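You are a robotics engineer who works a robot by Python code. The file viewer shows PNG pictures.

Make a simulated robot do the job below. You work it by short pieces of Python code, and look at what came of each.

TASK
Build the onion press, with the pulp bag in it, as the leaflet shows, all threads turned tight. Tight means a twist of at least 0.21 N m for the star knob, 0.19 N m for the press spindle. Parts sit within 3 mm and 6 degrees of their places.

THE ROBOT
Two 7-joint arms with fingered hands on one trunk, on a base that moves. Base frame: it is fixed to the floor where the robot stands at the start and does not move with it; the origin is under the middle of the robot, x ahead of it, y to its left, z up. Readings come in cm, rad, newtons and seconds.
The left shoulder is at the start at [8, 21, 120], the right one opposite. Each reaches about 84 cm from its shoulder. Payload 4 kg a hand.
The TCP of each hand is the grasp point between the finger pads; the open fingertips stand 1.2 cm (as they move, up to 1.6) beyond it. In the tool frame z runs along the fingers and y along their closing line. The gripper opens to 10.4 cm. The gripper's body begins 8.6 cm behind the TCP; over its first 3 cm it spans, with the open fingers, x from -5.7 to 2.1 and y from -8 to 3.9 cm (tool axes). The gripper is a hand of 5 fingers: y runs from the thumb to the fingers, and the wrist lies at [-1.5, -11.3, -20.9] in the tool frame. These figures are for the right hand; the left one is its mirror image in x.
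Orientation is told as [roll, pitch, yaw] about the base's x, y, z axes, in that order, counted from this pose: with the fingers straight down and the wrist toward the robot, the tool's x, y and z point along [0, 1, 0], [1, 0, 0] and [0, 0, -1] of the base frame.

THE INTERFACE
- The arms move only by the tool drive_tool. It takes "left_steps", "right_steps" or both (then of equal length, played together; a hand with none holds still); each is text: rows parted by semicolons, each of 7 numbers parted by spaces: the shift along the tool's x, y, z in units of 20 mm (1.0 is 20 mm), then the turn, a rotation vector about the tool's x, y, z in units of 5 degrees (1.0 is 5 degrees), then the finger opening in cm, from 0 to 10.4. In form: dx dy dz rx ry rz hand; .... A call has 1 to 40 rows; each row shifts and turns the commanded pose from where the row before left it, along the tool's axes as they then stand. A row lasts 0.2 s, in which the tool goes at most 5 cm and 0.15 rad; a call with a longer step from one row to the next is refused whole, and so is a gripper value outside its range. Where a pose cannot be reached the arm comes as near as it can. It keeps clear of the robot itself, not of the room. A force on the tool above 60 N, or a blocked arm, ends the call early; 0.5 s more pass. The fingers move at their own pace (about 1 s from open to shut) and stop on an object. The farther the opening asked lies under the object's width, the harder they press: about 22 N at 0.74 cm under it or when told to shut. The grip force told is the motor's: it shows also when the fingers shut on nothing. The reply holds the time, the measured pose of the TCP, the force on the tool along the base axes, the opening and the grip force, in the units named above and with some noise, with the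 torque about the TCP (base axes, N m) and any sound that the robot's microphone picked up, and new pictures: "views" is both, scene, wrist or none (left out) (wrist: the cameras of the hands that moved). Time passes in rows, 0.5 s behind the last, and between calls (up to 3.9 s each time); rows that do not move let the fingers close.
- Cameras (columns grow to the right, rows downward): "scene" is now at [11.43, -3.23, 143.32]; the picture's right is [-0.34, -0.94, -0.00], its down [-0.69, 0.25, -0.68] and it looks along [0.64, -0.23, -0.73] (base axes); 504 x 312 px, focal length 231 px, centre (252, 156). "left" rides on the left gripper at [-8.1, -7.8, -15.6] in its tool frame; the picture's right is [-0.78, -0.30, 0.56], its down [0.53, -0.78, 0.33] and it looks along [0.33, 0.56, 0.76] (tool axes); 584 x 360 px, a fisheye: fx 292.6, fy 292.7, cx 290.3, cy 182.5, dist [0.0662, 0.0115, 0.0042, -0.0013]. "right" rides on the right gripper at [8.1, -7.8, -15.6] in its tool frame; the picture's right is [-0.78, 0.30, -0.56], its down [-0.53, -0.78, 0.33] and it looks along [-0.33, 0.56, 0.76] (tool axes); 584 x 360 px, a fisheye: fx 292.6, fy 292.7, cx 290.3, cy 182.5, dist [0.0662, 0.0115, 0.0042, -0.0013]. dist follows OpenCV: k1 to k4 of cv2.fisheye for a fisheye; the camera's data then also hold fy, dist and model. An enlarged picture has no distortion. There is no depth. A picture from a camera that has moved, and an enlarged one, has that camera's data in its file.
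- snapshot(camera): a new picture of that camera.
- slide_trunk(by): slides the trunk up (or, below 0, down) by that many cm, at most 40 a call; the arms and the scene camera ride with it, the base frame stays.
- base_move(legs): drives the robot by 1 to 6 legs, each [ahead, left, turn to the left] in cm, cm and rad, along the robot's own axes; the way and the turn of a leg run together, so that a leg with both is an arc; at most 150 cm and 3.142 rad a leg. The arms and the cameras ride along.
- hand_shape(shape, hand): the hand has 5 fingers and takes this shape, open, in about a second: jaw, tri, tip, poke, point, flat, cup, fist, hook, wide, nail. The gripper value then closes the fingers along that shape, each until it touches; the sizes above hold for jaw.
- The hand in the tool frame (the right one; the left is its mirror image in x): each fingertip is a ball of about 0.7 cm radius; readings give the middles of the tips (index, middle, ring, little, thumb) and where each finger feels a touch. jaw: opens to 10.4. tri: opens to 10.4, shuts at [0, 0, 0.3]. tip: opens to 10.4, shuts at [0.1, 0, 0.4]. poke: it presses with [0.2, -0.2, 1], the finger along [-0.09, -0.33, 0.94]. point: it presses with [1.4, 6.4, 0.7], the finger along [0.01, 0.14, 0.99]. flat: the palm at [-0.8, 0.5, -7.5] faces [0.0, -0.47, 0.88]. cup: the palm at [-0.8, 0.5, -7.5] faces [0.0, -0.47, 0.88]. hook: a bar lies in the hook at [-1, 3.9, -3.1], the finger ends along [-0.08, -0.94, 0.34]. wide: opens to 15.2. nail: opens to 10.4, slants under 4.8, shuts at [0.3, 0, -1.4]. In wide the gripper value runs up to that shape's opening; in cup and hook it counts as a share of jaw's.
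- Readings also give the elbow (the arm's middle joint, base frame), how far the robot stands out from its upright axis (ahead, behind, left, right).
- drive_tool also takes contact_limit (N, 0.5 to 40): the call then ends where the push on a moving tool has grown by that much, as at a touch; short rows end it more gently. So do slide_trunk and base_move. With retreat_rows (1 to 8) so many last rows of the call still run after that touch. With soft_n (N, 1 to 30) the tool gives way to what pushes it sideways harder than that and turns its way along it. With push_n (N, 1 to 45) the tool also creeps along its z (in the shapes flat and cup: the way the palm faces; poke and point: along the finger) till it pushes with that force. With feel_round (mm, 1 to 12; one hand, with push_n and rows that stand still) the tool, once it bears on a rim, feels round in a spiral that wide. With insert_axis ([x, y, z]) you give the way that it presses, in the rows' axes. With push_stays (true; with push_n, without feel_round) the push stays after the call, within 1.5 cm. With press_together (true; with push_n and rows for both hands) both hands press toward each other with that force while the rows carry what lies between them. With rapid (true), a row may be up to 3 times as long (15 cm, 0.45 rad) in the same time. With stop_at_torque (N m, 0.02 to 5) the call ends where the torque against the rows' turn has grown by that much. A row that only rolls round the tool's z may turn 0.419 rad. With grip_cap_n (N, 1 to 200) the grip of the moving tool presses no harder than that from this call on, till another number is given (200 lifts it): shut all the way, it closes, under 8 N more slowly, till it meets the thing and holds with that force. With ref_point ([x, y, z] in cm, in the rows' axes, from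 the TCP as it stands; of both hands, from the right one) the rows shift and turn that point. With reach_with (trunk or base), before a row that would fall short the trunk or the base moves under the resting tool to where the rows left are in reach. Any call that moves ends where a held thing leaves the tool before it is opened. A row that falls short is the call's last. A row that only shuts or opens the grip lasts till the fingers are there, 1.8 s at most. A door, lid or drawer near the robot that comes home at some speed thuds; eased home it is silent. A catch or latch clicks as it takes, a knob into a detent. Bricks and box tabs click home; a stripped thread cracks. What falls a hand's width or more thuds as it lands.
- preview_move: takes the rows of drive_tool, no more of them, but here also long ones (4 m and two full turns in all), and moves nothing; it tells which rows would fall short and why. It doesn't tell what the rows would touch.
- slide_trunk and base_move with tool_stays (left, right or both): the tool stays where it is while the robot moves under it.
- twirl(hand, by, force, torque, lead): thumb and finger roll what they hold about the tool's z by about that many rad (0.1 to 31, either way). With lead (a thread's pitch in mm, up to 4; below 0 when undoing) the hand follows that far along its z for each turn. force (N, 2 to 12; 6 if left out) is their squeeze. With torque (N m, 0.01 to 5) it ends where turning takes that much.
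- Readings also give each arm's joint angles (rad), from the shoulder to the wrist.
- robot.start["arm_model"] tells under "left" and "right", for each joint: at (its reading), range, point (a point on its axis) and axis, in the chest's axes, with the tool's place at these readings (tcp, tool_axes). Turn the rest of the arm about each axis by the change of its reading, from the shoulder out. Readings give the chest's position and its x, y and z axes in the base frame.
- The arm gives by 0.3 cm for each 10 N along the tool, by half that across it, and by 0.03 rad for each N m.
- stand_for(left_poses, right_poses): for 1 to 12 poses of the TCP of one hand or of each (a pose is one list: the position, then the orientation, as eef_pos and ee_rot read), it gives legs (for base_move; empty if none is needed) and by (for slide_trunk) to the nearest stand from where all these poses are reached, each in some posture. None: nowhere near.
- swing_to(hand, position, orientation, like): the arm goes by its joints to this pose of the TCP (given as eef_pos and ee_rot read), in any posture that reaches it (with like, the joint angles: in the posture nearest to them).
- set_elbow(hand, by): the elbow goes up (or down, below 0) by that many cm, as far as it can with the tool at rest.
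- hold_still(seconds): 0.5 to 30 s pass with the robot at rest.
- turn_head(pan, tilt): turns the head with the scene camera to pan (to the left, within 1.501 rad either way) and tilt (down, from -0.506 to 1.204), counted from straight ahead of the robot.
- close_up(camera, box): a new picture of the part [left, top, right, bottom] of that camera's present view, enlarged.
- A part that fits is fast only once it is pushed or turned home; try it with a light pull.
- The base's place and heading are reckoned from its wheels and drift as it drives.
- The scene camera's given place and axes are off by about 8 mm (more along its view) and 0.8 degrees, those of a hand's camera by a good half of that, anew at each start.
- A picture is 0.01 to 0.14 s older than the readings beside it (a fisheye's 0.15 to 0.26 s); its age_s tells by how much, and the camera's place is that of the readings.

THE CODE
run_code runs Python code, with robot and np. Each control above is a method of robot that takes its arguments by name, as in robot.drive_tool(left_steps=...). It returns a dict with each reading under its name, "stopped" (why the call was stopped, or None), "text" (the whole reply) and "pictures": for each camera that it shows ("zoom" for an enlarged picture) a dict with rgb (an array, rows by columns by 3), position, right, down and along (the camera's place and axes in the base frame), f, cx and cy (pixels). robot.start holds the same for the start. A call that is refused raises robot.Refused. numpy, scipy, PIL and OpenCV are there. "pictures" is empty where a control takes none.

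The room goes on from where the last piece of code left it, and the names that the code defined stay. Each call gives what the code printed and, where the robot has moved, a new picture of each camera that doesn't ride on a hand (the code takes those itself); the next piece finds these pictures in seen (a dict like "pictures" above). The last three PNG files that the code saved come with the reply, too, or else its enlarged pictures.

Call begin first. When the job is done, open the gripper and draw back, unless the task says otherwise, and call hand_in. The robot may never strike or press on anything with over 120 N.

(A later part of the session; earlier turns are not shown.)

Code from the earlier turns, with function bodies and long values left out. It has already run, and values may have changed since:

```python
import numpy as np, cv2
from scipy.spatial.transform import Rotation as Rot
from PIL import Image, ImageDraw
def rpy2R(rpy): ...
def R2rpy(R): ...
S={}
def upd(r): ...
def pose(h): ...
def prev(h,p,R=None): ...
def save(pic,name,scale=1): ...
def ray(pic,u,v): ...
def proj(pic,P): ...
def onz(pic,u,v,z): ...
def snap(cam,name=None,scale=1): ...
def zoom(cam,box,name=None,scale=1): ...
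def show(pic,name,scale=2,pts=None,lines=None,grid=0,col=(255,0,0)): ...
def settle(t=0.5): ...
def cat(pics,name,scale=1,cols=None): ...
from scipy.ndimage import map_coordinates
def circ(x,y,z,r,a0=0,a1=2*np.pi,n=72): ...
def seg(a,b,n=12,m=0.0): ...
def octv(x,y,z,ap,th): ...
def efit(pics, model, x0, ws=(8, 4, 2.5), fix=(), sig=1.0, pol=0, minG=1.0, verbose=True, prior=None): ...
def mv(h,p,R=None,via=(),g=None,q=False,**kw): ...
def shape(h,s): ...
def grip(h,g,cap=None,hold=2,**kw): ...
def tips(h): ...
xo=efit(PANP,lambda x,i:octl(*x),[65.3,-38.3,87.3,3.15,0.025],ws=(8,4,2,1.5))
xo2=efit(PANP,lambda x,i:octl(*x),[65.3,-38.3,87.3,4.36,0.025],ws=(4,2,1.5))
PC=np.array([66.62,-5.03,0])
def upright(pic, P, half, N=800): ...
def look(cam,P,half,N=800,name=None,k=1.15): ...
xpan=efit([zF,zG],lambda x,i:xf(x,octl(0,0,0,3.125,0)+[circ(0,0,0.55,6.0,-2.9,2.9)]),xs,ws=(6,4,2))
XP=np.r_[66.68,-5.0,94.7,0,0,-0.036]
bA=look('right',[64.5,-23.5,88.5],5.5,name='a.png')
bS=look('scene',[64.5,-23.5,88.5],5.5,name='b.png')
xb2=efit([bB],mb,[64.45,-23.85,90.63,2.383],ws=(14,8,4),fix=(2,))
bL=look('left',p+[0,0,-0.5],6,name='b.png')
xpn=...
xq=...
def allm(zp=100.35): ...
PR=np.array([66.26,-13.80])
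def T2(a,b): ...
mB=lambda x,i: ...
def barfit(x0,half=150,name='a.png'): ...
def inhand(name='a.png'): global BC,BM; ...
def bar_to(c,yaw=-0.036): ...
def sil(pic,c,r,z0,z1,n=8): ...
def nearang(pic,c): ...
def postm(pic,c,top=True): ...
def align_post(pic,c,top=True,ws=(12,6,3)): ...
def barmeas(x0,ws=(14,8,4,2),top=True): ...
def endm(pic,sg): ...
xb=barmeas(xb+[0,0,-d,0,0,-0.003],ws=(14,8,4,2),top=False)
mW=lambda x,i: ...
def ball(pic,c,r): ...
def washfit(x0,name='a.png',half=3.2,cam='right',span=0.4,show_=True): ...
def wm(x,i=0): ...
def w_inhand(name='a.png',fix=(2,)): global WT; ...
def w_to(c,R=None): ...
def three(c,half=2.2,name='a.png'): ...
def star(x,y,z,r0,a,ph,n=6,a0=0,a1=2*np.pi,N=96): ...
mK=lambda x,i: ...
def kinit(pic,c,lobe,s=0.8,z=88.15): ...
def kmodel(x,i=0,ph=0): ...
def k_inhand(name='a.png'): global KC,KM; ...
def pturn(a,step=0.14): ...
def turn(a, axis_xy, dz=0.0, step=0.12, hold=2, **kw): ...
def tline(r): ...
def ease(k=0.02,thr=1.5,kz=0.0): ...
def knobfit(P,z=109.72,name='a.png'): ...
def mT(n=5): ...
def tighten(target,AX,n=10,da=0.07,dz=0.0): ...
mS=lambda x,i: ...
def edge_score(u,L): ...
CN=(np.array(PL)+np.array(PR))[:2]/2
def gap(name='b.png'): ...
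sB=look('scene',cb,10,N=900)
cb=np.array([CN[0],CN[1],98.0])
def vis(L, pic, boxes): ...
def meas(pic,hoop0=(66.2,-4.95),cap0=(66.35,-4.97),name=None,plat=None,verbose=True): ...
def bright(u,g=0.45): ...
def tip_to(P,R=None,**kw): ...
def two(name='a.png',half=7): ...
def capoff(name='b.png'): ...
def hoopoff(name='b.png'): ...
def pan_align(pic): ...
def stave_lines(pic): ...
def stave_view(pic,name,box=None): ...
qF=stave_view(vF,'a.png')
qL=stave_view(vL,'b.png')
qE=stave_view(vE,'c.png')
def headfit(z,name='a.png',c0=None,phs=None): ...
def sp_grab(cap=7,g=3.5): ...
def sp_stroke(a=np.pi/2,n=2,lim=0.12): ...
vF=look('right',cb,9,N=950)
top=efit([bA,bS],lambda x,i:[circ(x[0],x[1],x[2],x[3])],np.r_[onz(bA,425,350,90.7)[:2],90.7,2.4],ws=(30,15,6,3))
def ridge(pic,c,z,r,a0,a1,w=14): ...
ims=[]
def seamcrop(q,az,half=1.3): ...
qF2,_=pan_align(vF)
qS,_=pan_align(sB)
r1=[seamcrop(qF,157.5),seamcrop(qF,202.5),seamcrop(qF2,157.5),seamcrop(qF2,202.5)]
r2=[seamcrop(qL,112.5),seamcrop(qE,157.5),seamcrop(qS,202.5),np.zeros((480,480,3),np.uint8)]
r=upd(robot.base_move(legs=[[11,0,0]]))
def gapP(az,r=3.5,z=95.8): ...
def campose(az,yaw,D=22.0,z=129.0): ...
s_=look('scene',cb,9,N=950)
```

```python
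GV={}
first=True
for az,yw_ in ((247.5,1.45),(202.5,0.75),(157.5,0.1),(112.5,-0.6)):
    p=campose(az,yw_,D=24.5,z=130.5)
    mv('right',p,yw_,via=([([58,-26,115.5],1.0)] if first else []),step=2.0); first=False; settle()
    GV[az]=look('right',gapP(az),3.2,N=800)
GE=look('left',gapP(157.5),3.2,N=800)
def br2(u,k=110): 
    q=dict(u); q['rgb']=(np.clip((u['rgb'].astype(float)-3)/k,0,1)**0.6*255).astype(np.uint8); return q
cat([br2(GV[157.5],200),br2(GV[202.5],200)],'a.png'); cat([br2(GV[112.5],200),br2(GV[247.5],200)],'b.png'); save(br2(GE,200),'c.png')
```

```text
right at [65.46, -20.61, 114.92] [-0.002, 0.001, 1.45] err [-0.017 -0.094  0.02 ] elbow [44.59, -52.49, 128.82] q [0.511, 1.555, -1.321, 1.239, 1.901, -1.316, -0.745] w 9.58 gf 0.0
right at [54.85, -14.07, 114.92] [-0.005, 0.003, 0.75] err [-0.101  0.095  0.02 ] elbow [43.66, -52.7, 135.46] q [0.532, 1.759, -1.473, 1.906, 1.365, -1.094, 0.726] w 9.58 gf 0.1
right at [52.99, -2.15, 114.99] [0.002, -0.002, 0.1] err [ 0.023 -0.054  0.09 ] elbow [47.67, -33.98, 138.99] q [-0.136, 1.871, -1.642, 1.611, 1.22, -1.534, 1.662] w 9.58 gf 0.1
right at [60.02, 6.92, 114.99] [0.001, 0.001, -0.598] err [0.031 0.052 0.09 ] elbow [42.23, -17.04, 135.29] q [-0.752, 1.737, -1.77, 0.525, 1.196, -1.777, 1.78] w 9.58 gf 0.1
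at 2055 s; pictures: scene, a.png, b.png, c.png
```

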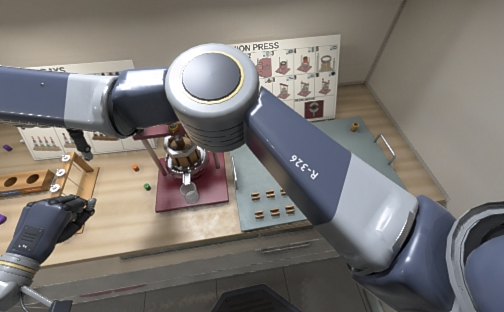

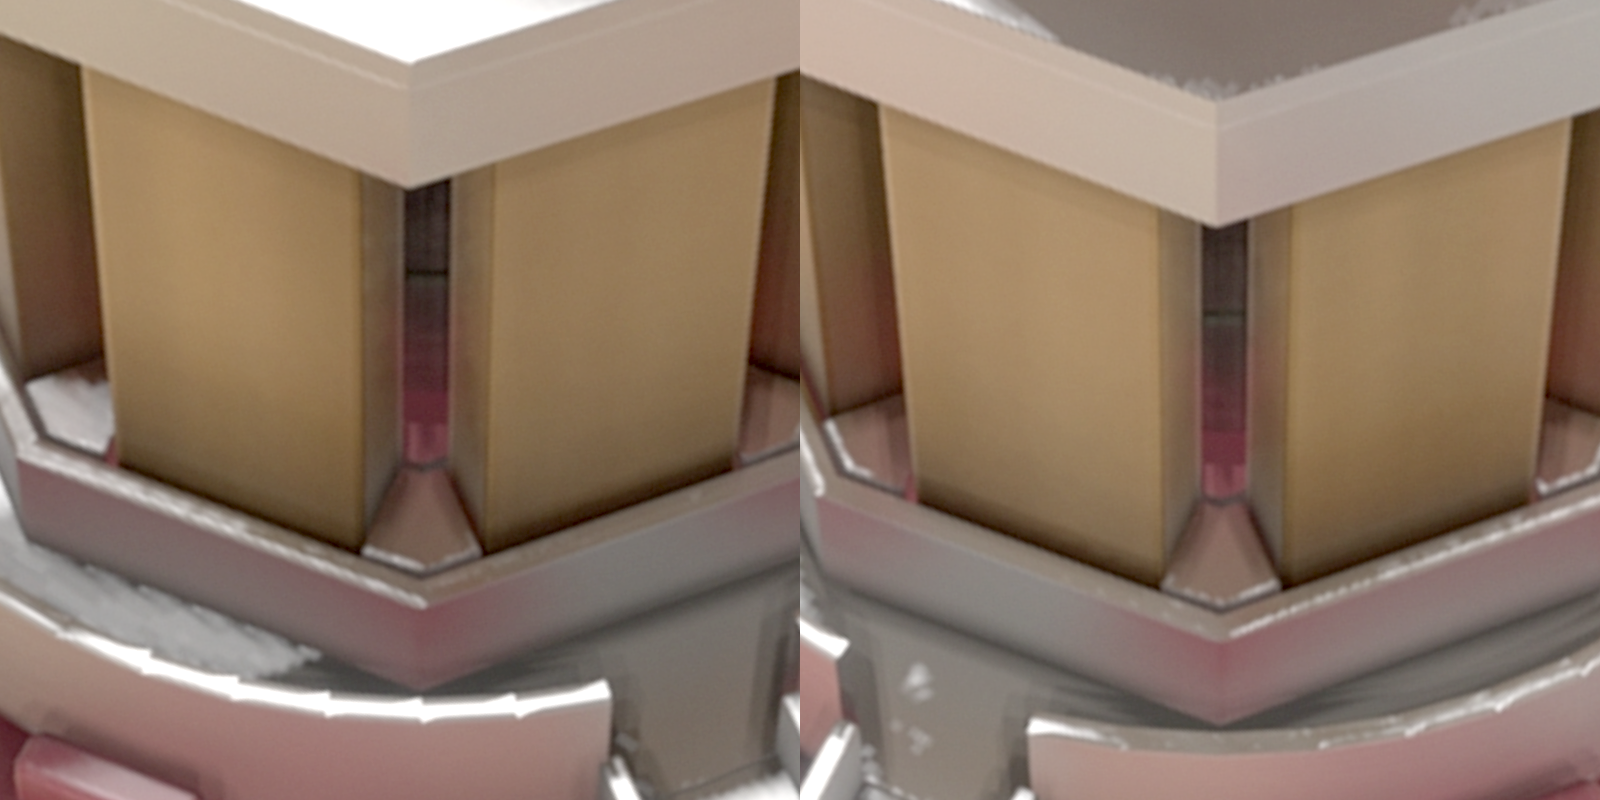

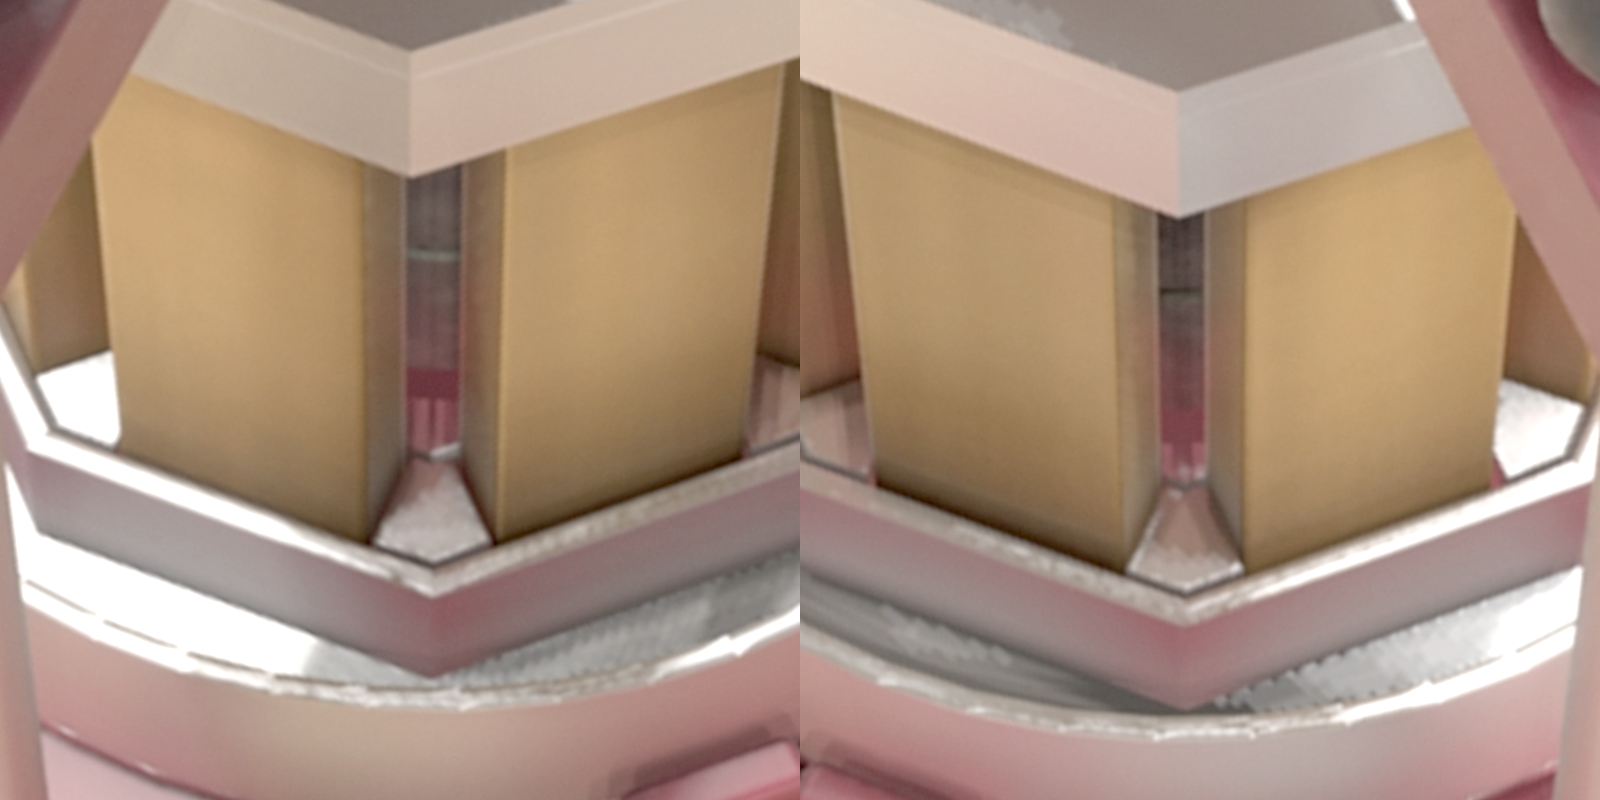

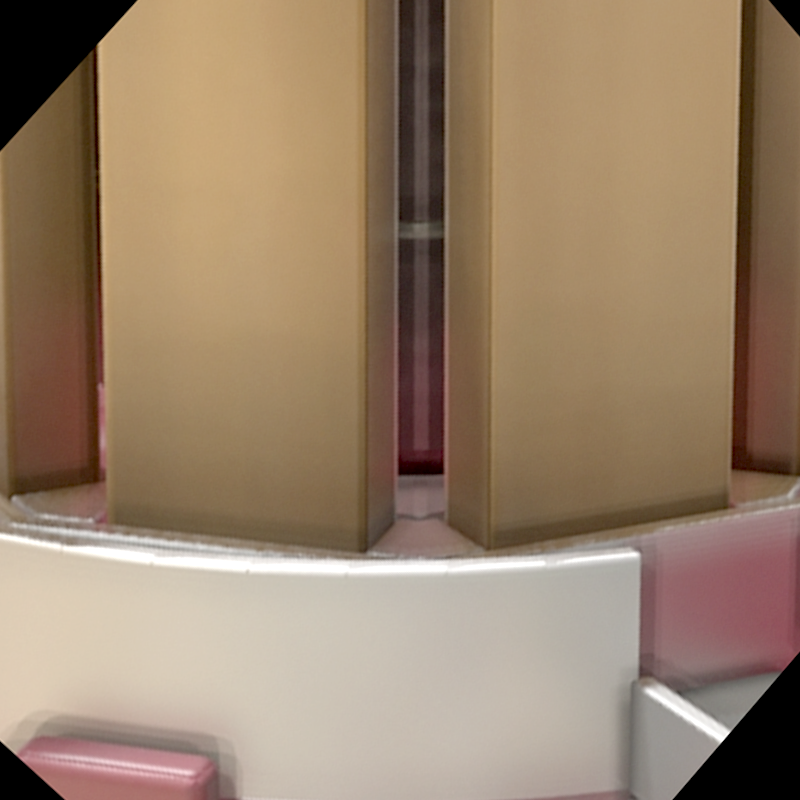

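```python
def peak(u,x,y,sign,w=9,hw=10):
    g=cv2.GaussianBlur(u['rgb'][...,1].astype(np.float32),(0,0),1.2)[y-w:y+w+1,x-hw:x+hw+1].mean(1)*sign
    return y-w+int(np.argmax(g))+0.5
obs={157.5:((427,277),(424,573)),202.5:((425,319),(423,607)),112.5:((434,255),(433,563)),247.5:((382,297),(384,591))}
A_=[];b_=[]
for az,((sx,sy),(vx,vy)) in obs.items():
    u=GV[az]; sy=peak(u,sx,sy,1,6); vy=peak(u,vx,vy,-1,6,2)
    a=np.radians(az)+XP[5]; er=np.array([np.cos(a),np.sin(a)])
    d=(onz(u,sx,sy,97.0)-onz(u,vx,vy,94.7))[:2]@er; print(az,sy,vy,'seam - corner %.3f'%d); A_.append([*er,1]); b_.append(d)
sol=np.linalg.lstsq(np.array(A_),np.array(b_),rcond=None)[0]; print('bag offset in pan',sol[:2],'norm %.2f'%np.linalg.norm(sol[:2]),'implied corner radius %.2f'%(2.9-sol[2]),'resid',np.array(A_)@sol-b_)
mv('right',[52,-14,115],0.5,via=[([53,-2,115.5],0.1)],step=2.5)
mv('right',[47,-30,113],0.2,step=2.5); settle()
s_=look('scene',cb,9,N=950); l_=look('left',cb,9,N=950)
for pic in (s_,l_):
    a=nearang(pic,CN); low=pic['position'][2]<115
    arcs=[(a+0.9,a+1.5),(a-1.6,a-0.2)] if low else [(a+0.6,a+1.9),(a-1.9,a-0.6)]
    xp_=efit([pic],lambda x,i:[circ(x[0],x[1],93.05,6.73,*t,n=24) for t in arcs],[66.5,-5.2],ws=(12,6,3,2),verbose=False)
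    xq_=efit([pic],lambda x,i:[circ(x[0],x[1],95.25,5.98,*t,n=24) for t in ((a+1.1,a+2.0),(a-2.0,a-1.1))],xp_,ws=(8,5,3,2),verbose=False)
    print('pan - platform across the view %.2f'%((xq_-xp_)@pic['right'][:2]),pic['right'][:2])
```

```text
157.5 283.5 575.5 seam - corner -1.320
202.5 321.5 610.5 seam - corner -1.282
112.5 256.5 566.5 seam - corner -1.486
247.5 301.5 595.5 seam - corner -1.329
bag offset in pan [-0.2   -0.072] norm 0.21 implied corner radius 4.38 resid [-0.012  0.012  0.005 -0.005]
right at [51.85, -13.99, 114.98] [0.0, 0.007, 0.497] err [-0.15  0.01 -0.02] elbow [44.3, -50.52, 138.01] q [0.457, 1.843, -1.492, 2.025, 1.262, -1.237, 1.185] w 9.58 gf 0.1
right at [47.01, -29.97, 112.84] [0.003, 0.002, 0.203] err [ 0.01  0.03 -0.16] elbow [31.31, -63.41, 133.52] q [1.091, 1.695, -1.381, 2.424, 1.199, -1.34, 1.204] w 9.58 gf 0.0
pan - platform across the view -0.04 [ 0.273 -0.962]
pan - platform across the view 0.02 [-0.47  -0.883]
at 2063 s; pictures: scene, 3126_zoom.png, 3128_zoom.png
```

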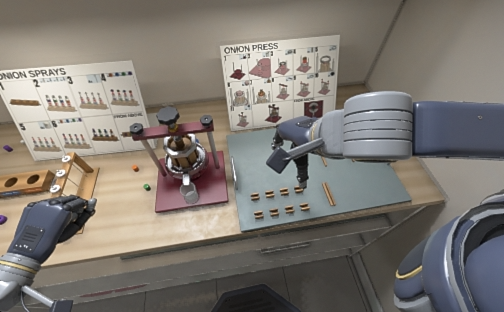

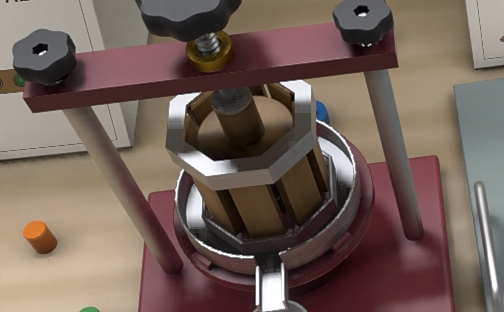

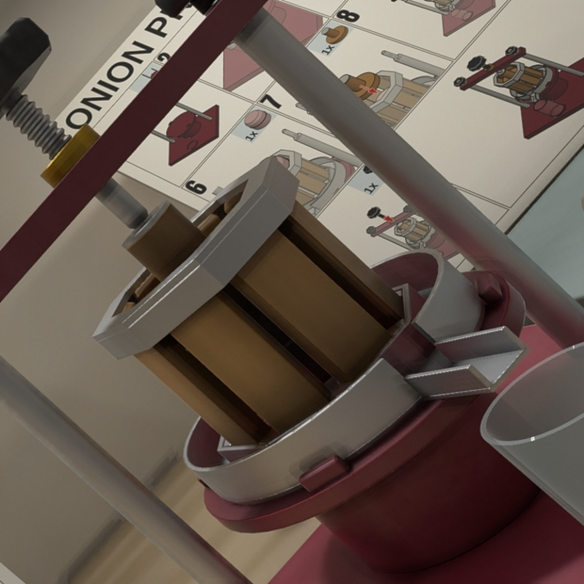

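```python
grip('right',0.5)
camS=np.array([62.0,-36,112.5]); ywS=1.15; pS=camS-rpy2R([0,0,ywS])@np.array([8.1,-7.8,-15.6]); print(pS)
mv('right',pS,ywS,via=[([62,-34,106],0.8)],step=2.5); settle()
vR=look('right',[66.5,-5.15,98.0],8.5,N=1400,name='a.png'); print(vR['position'],vR['right'])
```

```text
right_eef_pos: [46.99, -29.82, 112.96] | right_ee_rot: [0.003, 0.002, 0.201] | right_contact_force: [-1.1, -0.8, -0.1] | right_mean force: [-0.07, 0.0, -0.02] | right_torque: [0.01, 0.01, 0.01] | right_width: 0.52 | right_grip_force: 0.1 | right_fingertips: [[0.94, 1.01, 0.41], [-0.88, 0.92, 0.35], [-2.59, -0.72, -5.47], [-3.62, -0.73, -6.24], [-0.03, -0.99, 0.31]]
[ 72.58  -32.189  96.9  ]
right at [72.5, -32.28, 96.97] [0.0, 0.002, 1.144] err [-0.08  -0.091  0.07 ] elbow [41.09, -54.39, 121.02] q [0.627, 1.267, -1.496, 0.946, 1.812, -1.047, -1.002] w 0.52 gf 0.1
[ 61.73  -36.635 112.352] [ 0.989 -0.15   0.   ]
at 2071 s; pictures: scene, a.png
```

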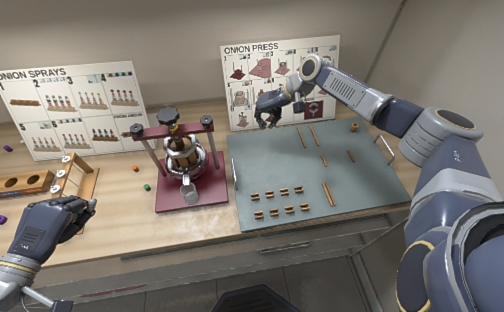

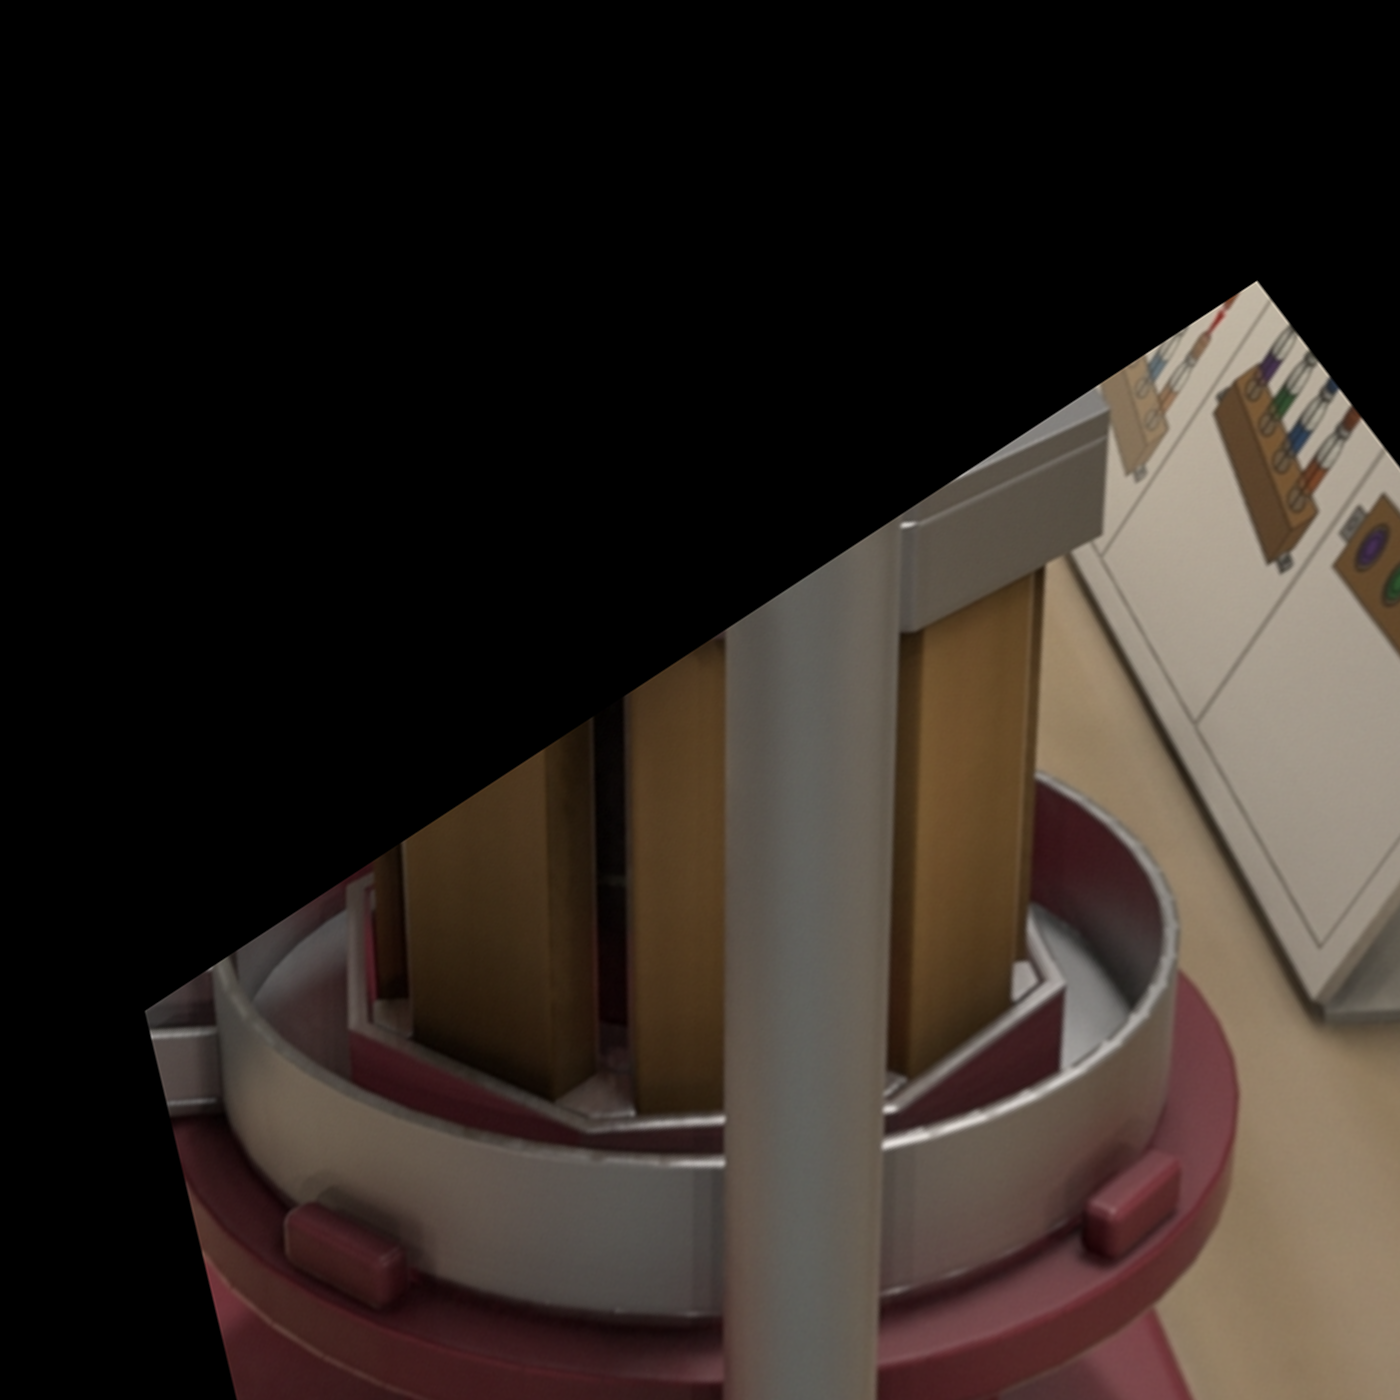

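```python
pic=snap('right'); tgtP=np.array([66.5,-5.15,98.5]); print(proj(pic,tgtP))
o,d=ray(pic,240,95); d=d/np.linalg.norm(d); t=tgtP-o; t/=np.linalg.norm(t)
ax_=np.cross(d,t); rv=ax_/np.linalg.norm(ax_)*np.arccos(d@t); Q=Rot.from_rotvec(rv).as_matrix(); p,R=pose('right')
pn=o+Q@(p-o)+[0,-3,0]; Rn=Q@R; print(rv,pn,R2rpy(Rn),'wrist',pn+Rn@np.array([-1.5,-11.3,-20.9]))
prev('right',pn,Rn)
```

```text
[[238.298 -49.505]]
[0.41  0.029 0.207] [ 70.357 -27.474 100.131] [ 0.165 -0.375  1.322] wrist [ 70.689 -46.107 114.946]
every row is in reach
right fingertips at the last pose, as now bent (base frame): [[69.7, -26.3, 100.2], [71.4, -26.7, 99.9], [73.1, -30.7, 104.5], [74.1, -31.3, 104.9], [70.1, -28.3, 99.4]]
at 2071 s; pictures: scene
```

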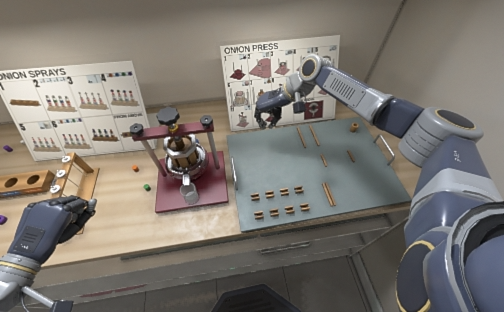

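```python
mv('right',pn+[-1.0,0,0],Rn,step=1.5); settle()
vR=look('right',[66.5,-5.15,98.5],8.5,N=1400,name='a.png'); print(vR['position'],vR['right'])
```

```text
right at [69.37, -27.57, 100.26] [0.17, -0.377, 1.32] err [ 0.013 -0.096  0.129] elbow [40.14, -52.94, 116.89] q [0.607, 1.127, -1.26, 0.826, 2.08, -1.3, -1.332] w 0.52 gf 0.0
[ 60.713 -39.726 112.346] [ 0.986 -0.165  0.   ]
at 2074 s; pictures: scene, a.png
```

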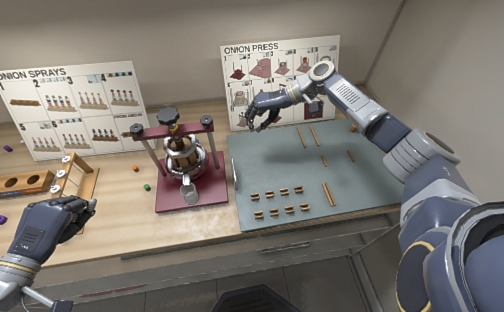

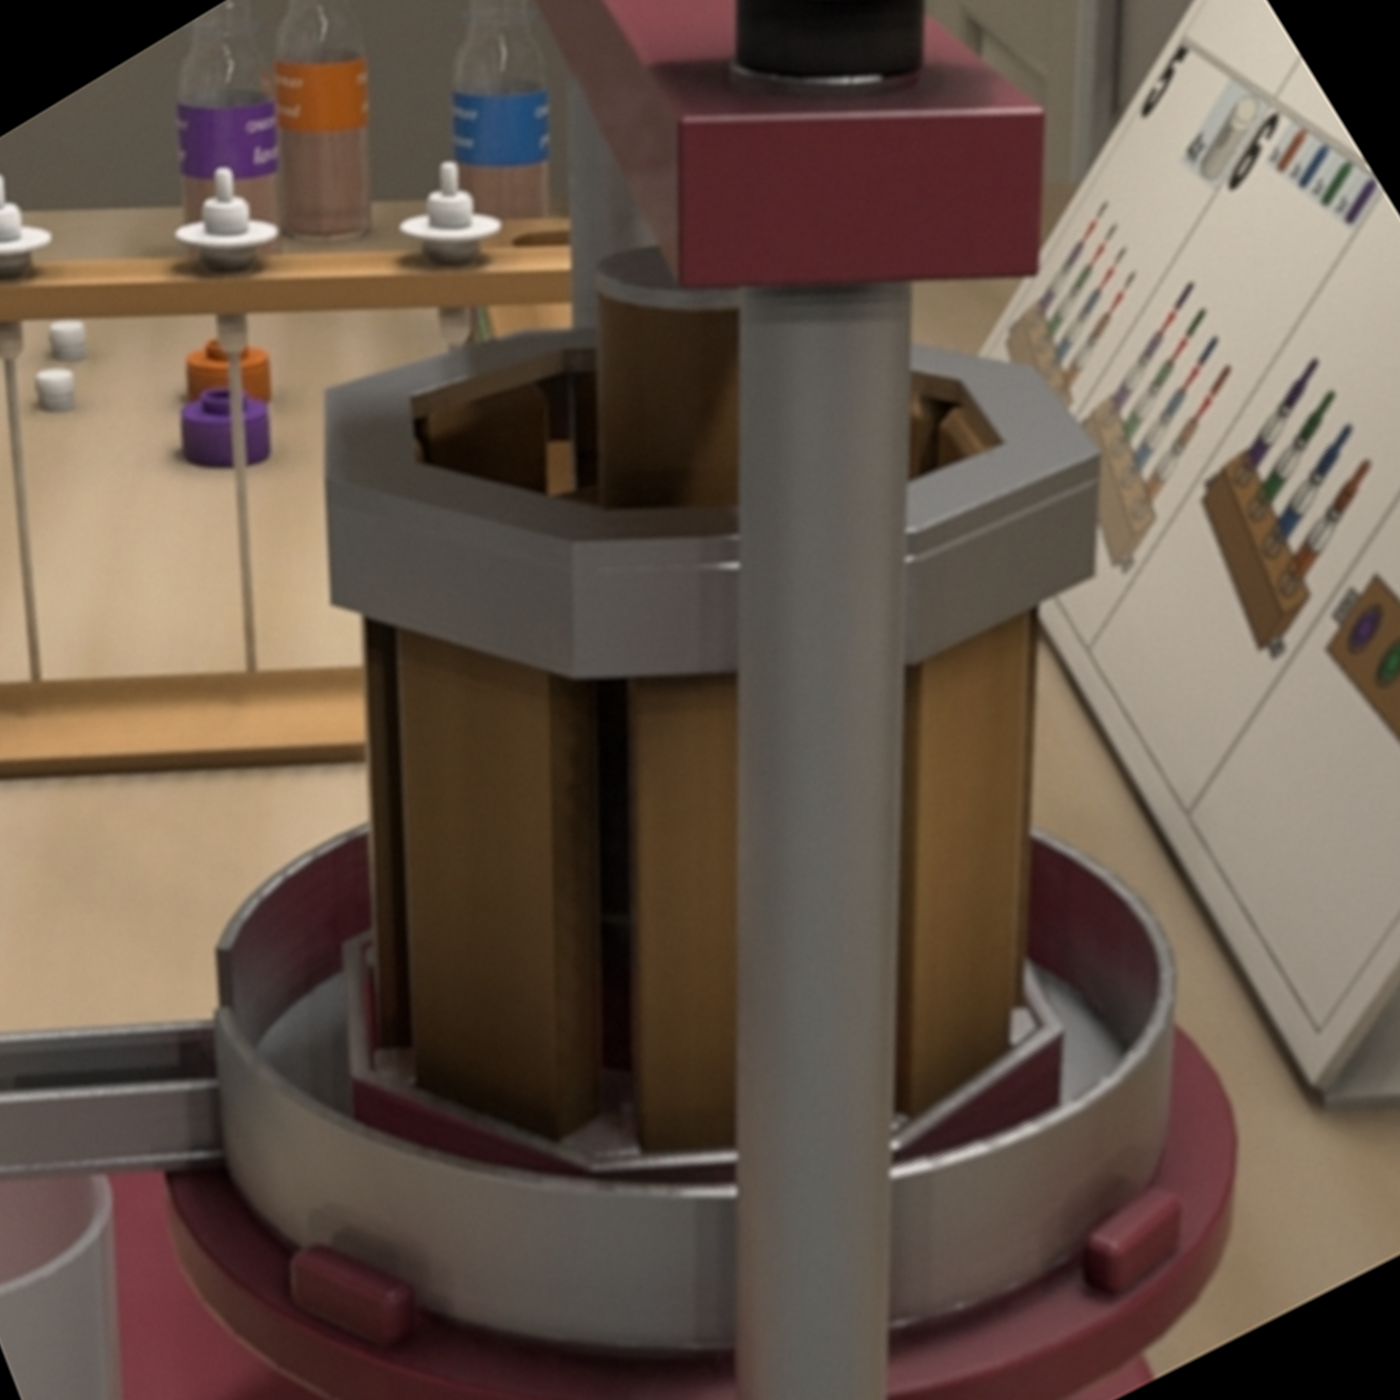

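```python
def sidefit(v,name='a.png',c0=(66.5,-5.15)):
    a=nearang(v,c0); rt=v['right'][:2]; out={}; LL=[]
    def fit(nm,model,x0,ws=(12,6,3)):
        cs_=[efit([v],model,np.array(x0,float)+np.r_[dx,np.zeros(len(x0)-1)],ws=ws,verbose=False) for dx in (-0.12,0,0.12)]
        x=max(cs_,key=lambda x:edge_score(v,np.vstack(model(x,0)))); out[nm]=x; LL.extend(model(x,0)); print(nm,x); return x
    P=lambda x:(c0[0]+x[0]*rt[0],c0[1]+x[0]*rt[1])
    fit('plat',lambda x,i:[circ(*P(x),93.05+x[2],x[1],a+s*0.7,a+s*(1.3 if s<0 else 1.7),14) for s in (-1,1)],[0,6.73,0])
    fit('pan',lambda x,i:sil(v,P(x),x[1],93.6,94.6,8),[0,5.98])
    def mh(x,i):
        w=octv(*P(x),102.1,x[1],-0.055); uv=proj(v,w); return [seg(w[k],w[k]-[0,0,1.5],8,0.1) for k in (np.argmin(uv[:,0]),np.argmax(uv[:,0]))]
    fit('hoop',mh,[0.1,4.38])
    fit('stem',lambda x,i:[L for L in sil(v,P(x),1.2,102.4,103.5,8) if (L[0,:2]-c0)@rt<0],[0.0])
    show(v,name,1,lines=LL); return out
o=sidefit(vR)
# picture roll from post R
def postfit(v,c):
    rt=v['right'][:2]
    return [efit([v],lambda x,i:sil(v,(c[0]+x[0]*rt[0],c[1]+x[0]*rt[1]),x[1],z0,z1,8),[0,0.76],ws=(25,12,5,3),verbose=False) for z0,z1 in ((94.5,96),(99,101),(104,105.5))]
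print(postfit(vR,(PR[0]-0.1,PR[1]-0.15)))
```

```text
plat [-0.028  6.814 -0.075]
pan [-0.181  5.966]
hoop [-0.001  4.37 ]
stem [-0.006]
[array([-0.004,  0.748]), array([-0.015,  0.755]), array([-0.024,  0.75 ])]
at 2074 s; pictures: a.png
```

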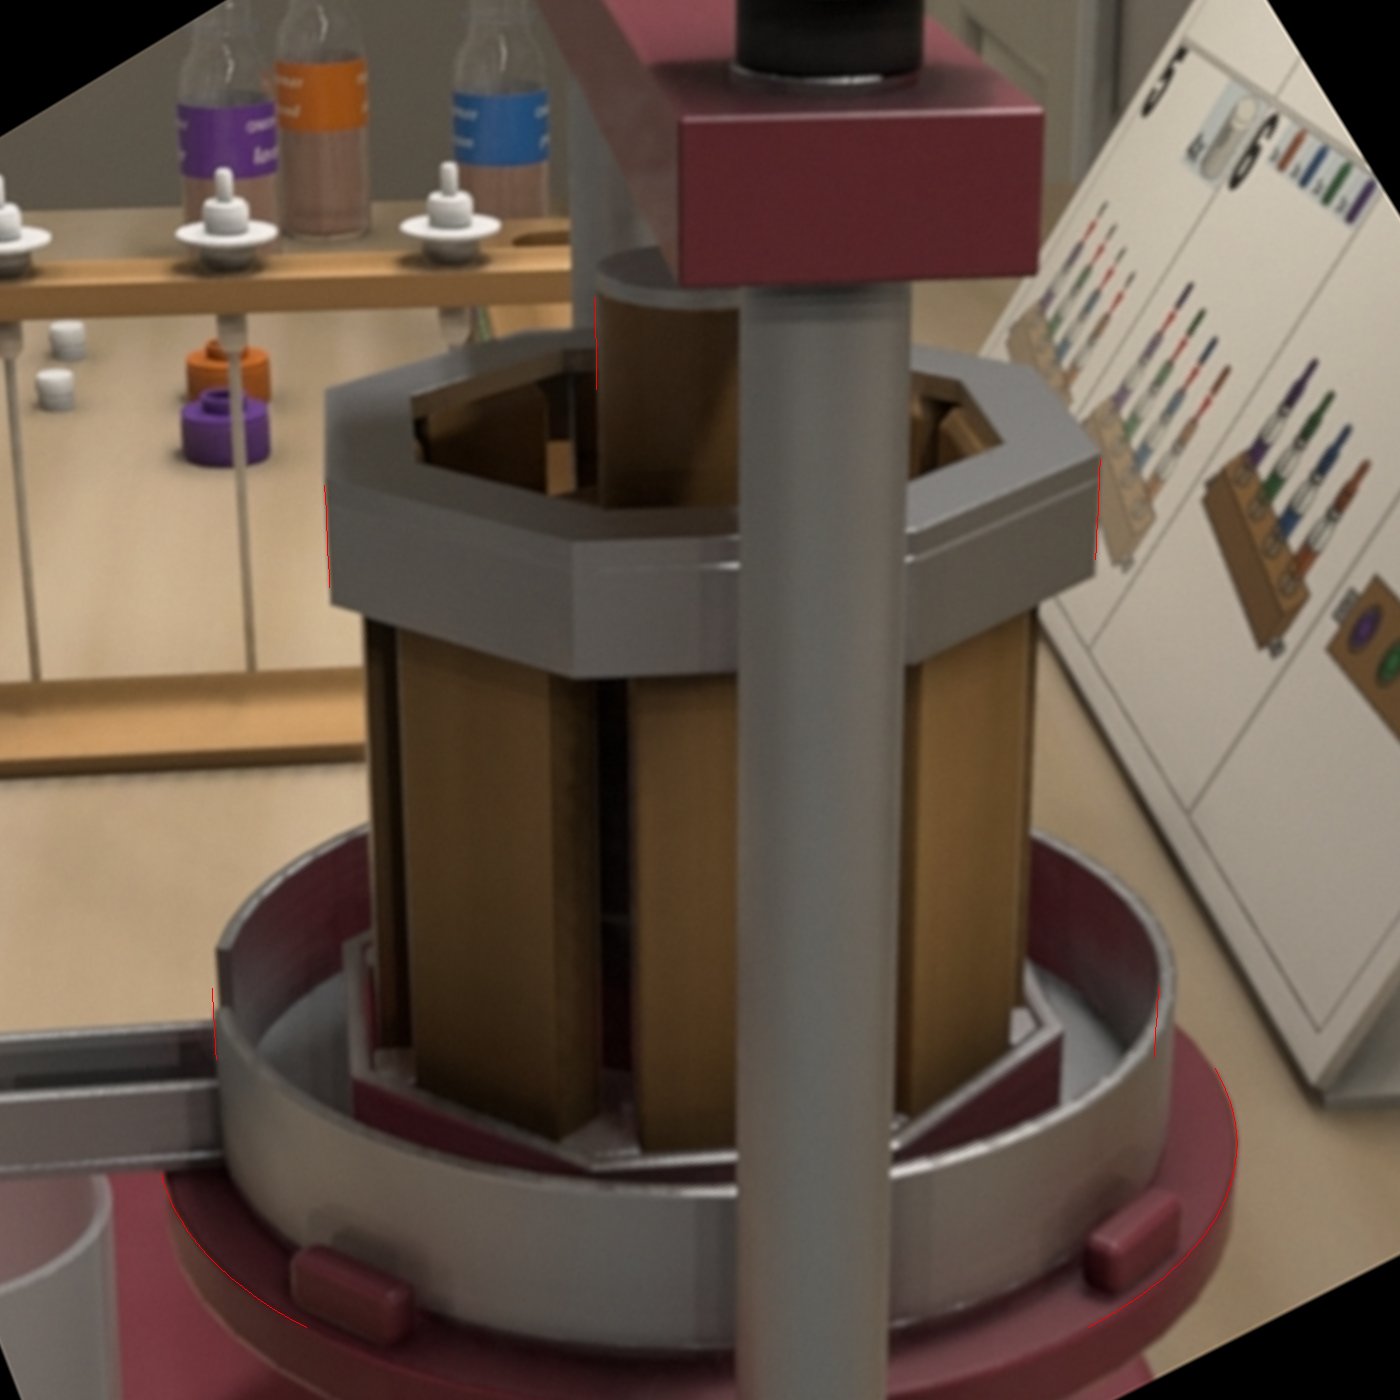

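```python
print(xq)
mv('right',[58,-34,108],0.8,step=2.5); mv('right',[49,-14,110],0.2,step=2.5)
shape('right','point'); settle(); TIPI=np.array(S['right_fingertips'])[0]; print(TIPI)
C2=np.array([66.48,-5.15])
Rq=rpy2R([0,-0.45,0.0])
prev('right',np.array([61.0,-5.02,98.7])-Rq@TIPI,Rq)
```

```text
[ 64.756 -56.029  90.906]
right at [58.06, -33.93, 108.02] [-0.001, 0.0, 0.801] err [0.06 0.07 0.02] elbow [29.41, -64.04, 127.05] q [1.15, 1.485, -1.541, 1.868, 1.562, -0.979, -0.112] w 0.52 gf 0.1
right at [49.02, -14.0, 110.04] [-0.001, -0.001, 0.203] err [0.02 0.   0.04] elbow [47.57, -46.07, 131.77] q [0.274, 1.628, -1.559, 2.108, 0.977, -1.592, 1.628] w 0.52 gf 0.1
[1.43 6.34 0.01]
every row is in reach
right fingertips at the last pose, as now bent (base frame): [[61.0, -4.8, 98.7], [52.2, -7.2, 100.9], [51.7, -8.7, 101.2], [51.5, -9.9, 101.5], [57.0, -4.4, 99.7]]
at 2082 s; pictures: scene
```

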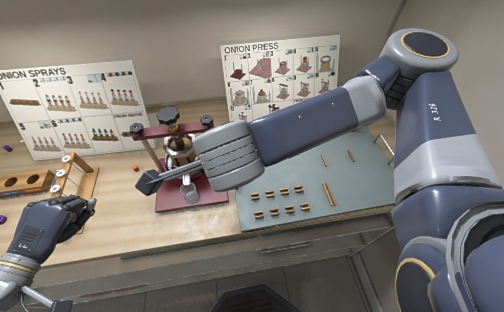

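```python
Rr=Rot.from_rotvec([0,0.45,0]).as_matrix()@rpy2R([0,0,np.pi/2])
poses=[]
for P in ([68.5,-5.15,102.1],[69.2,-5.15,104.5],[73,-5.2,101.5],[74,-5.2,108],[74,-16,116]):
    p=np.array(P)-Rr@TIPI; poses.append([*map(float,p),*map(float,R2rpy(Rr))]); print(np.round(p,1),'wrist',np.round(p+Rr@np.array([-1.5,-11.3,-20.9]),1))
r=robot.stand_for(right_poses=poses); print(r['text'])
sn=snap('scene'); print('base front on the floor',onz(sn,255,287,30),onz(sn,255,287,15),'plinth',onz(sn,255,262,0),'counter edge',onz(sn,255,237,85.3))
z=zoom('scene',[130,190,390,312],'a.png',2)
```

```text
[ 69.8 -11.5 101.5] wrist [ 80.2 -22.8 119.7]
[ 70.5 -11.5 103.9] wrist [ 80.9 -22.8 122.1]
[ 74.3 -11.5 100.9] wrist [ 84.7 -22.8 119.1]
[ 75.3 -11.5 107.4] wrist [ 85.7 -22.8 125.6]
[ 75.3 -22.3 115.4] wrist [ 85.7 -33.6 133.6]
legs: [[0.0, -7.5, 0.0], [0.0, 0.0, 1.047]]
by: 0.0
base front on the floor [ 34.72  -20.485  30.   ] [ 36.231 -20.855  15.   ] plinth [ 50.809 -23.971   0.   ] counter edge [ 41.361 -21.687  85.3  ]
at 2082 s; pictures: scene, a.png
```

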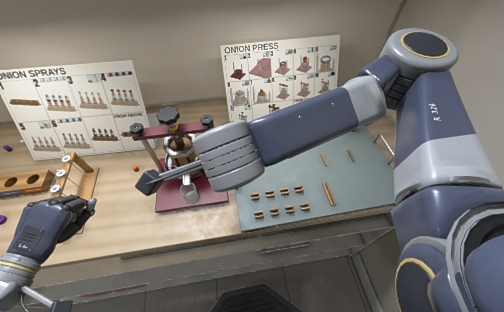

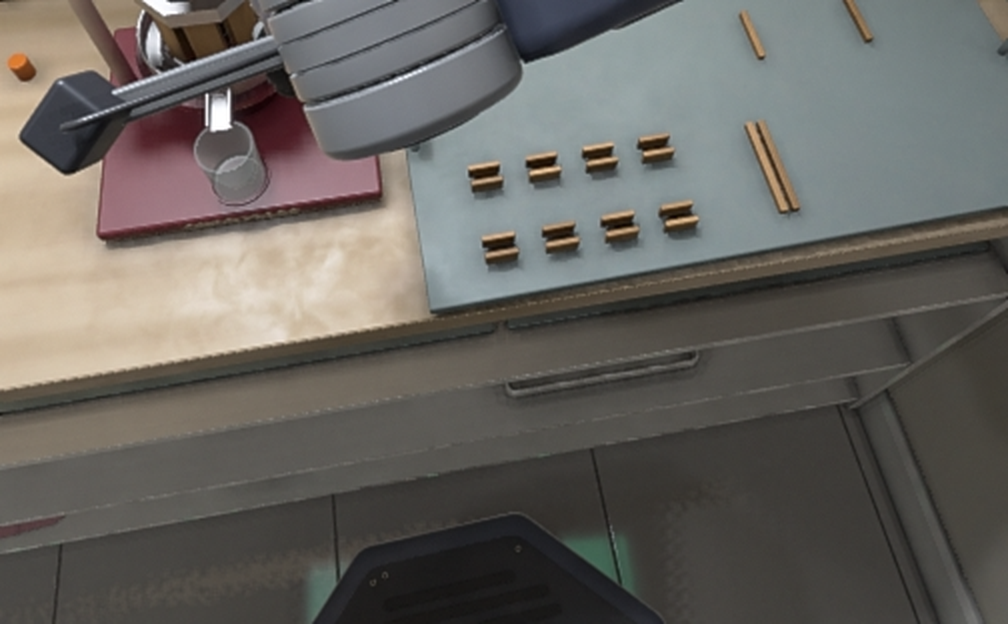

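```python
tip_to([57.5,-5.02,103],step=1.5)
tip_to([60.6,-5.02,98.8],via=[(np.array([59.0,-5.02,99.5])-Rq@TIPI,Rq)],step=0.8,contact_limit=3); settle()
def gapP2(az,r=3.5,z=95.8):
    a=np.radians(az)+XP[5]; return np.array([C2[0]+r*np.cos(a),C2[1]+r*np.sin(a),z])
def watch(name='a.png'):
    l=look('left',[C2[0],C2[1],99.0],6.4,N=950); w=look('right',gapP2(157.5,3.3,97.3),4.2,N=950); cat([l,br2(w,200)],name); return l,w
l0_,w0_=watch(); print(w0_['position'],tips('right')[[0,4]])
```

```text
right at [51.86, -6.4, 100.32] [-0.001, -0.449, 0.0] err [0.073 0.05  0.069] elbow [48.73, -31.0, 125.0] q [-0.234, 1.37, -2.019, 1.782, 0.354, -1.833, 2.18] w 9.62 gf 0.0
right at [54.95, -6.53, 96.03] [-0.001, -0.449, 0.002] err [ 0.063 -0.08  -0.021] elbow [48.35, -31.58, 123.61] q [-0.209, 1.318, -2.101, 1.648, 0.29, -1.686, 2.203] w 9.62 gf 0.1
[ 40.761   1.601 106.261] [[60.522 -5.199 98.692]
 [56.49  -4.714 99.824]]
at 2090 s; pictures: scene, a.png
```

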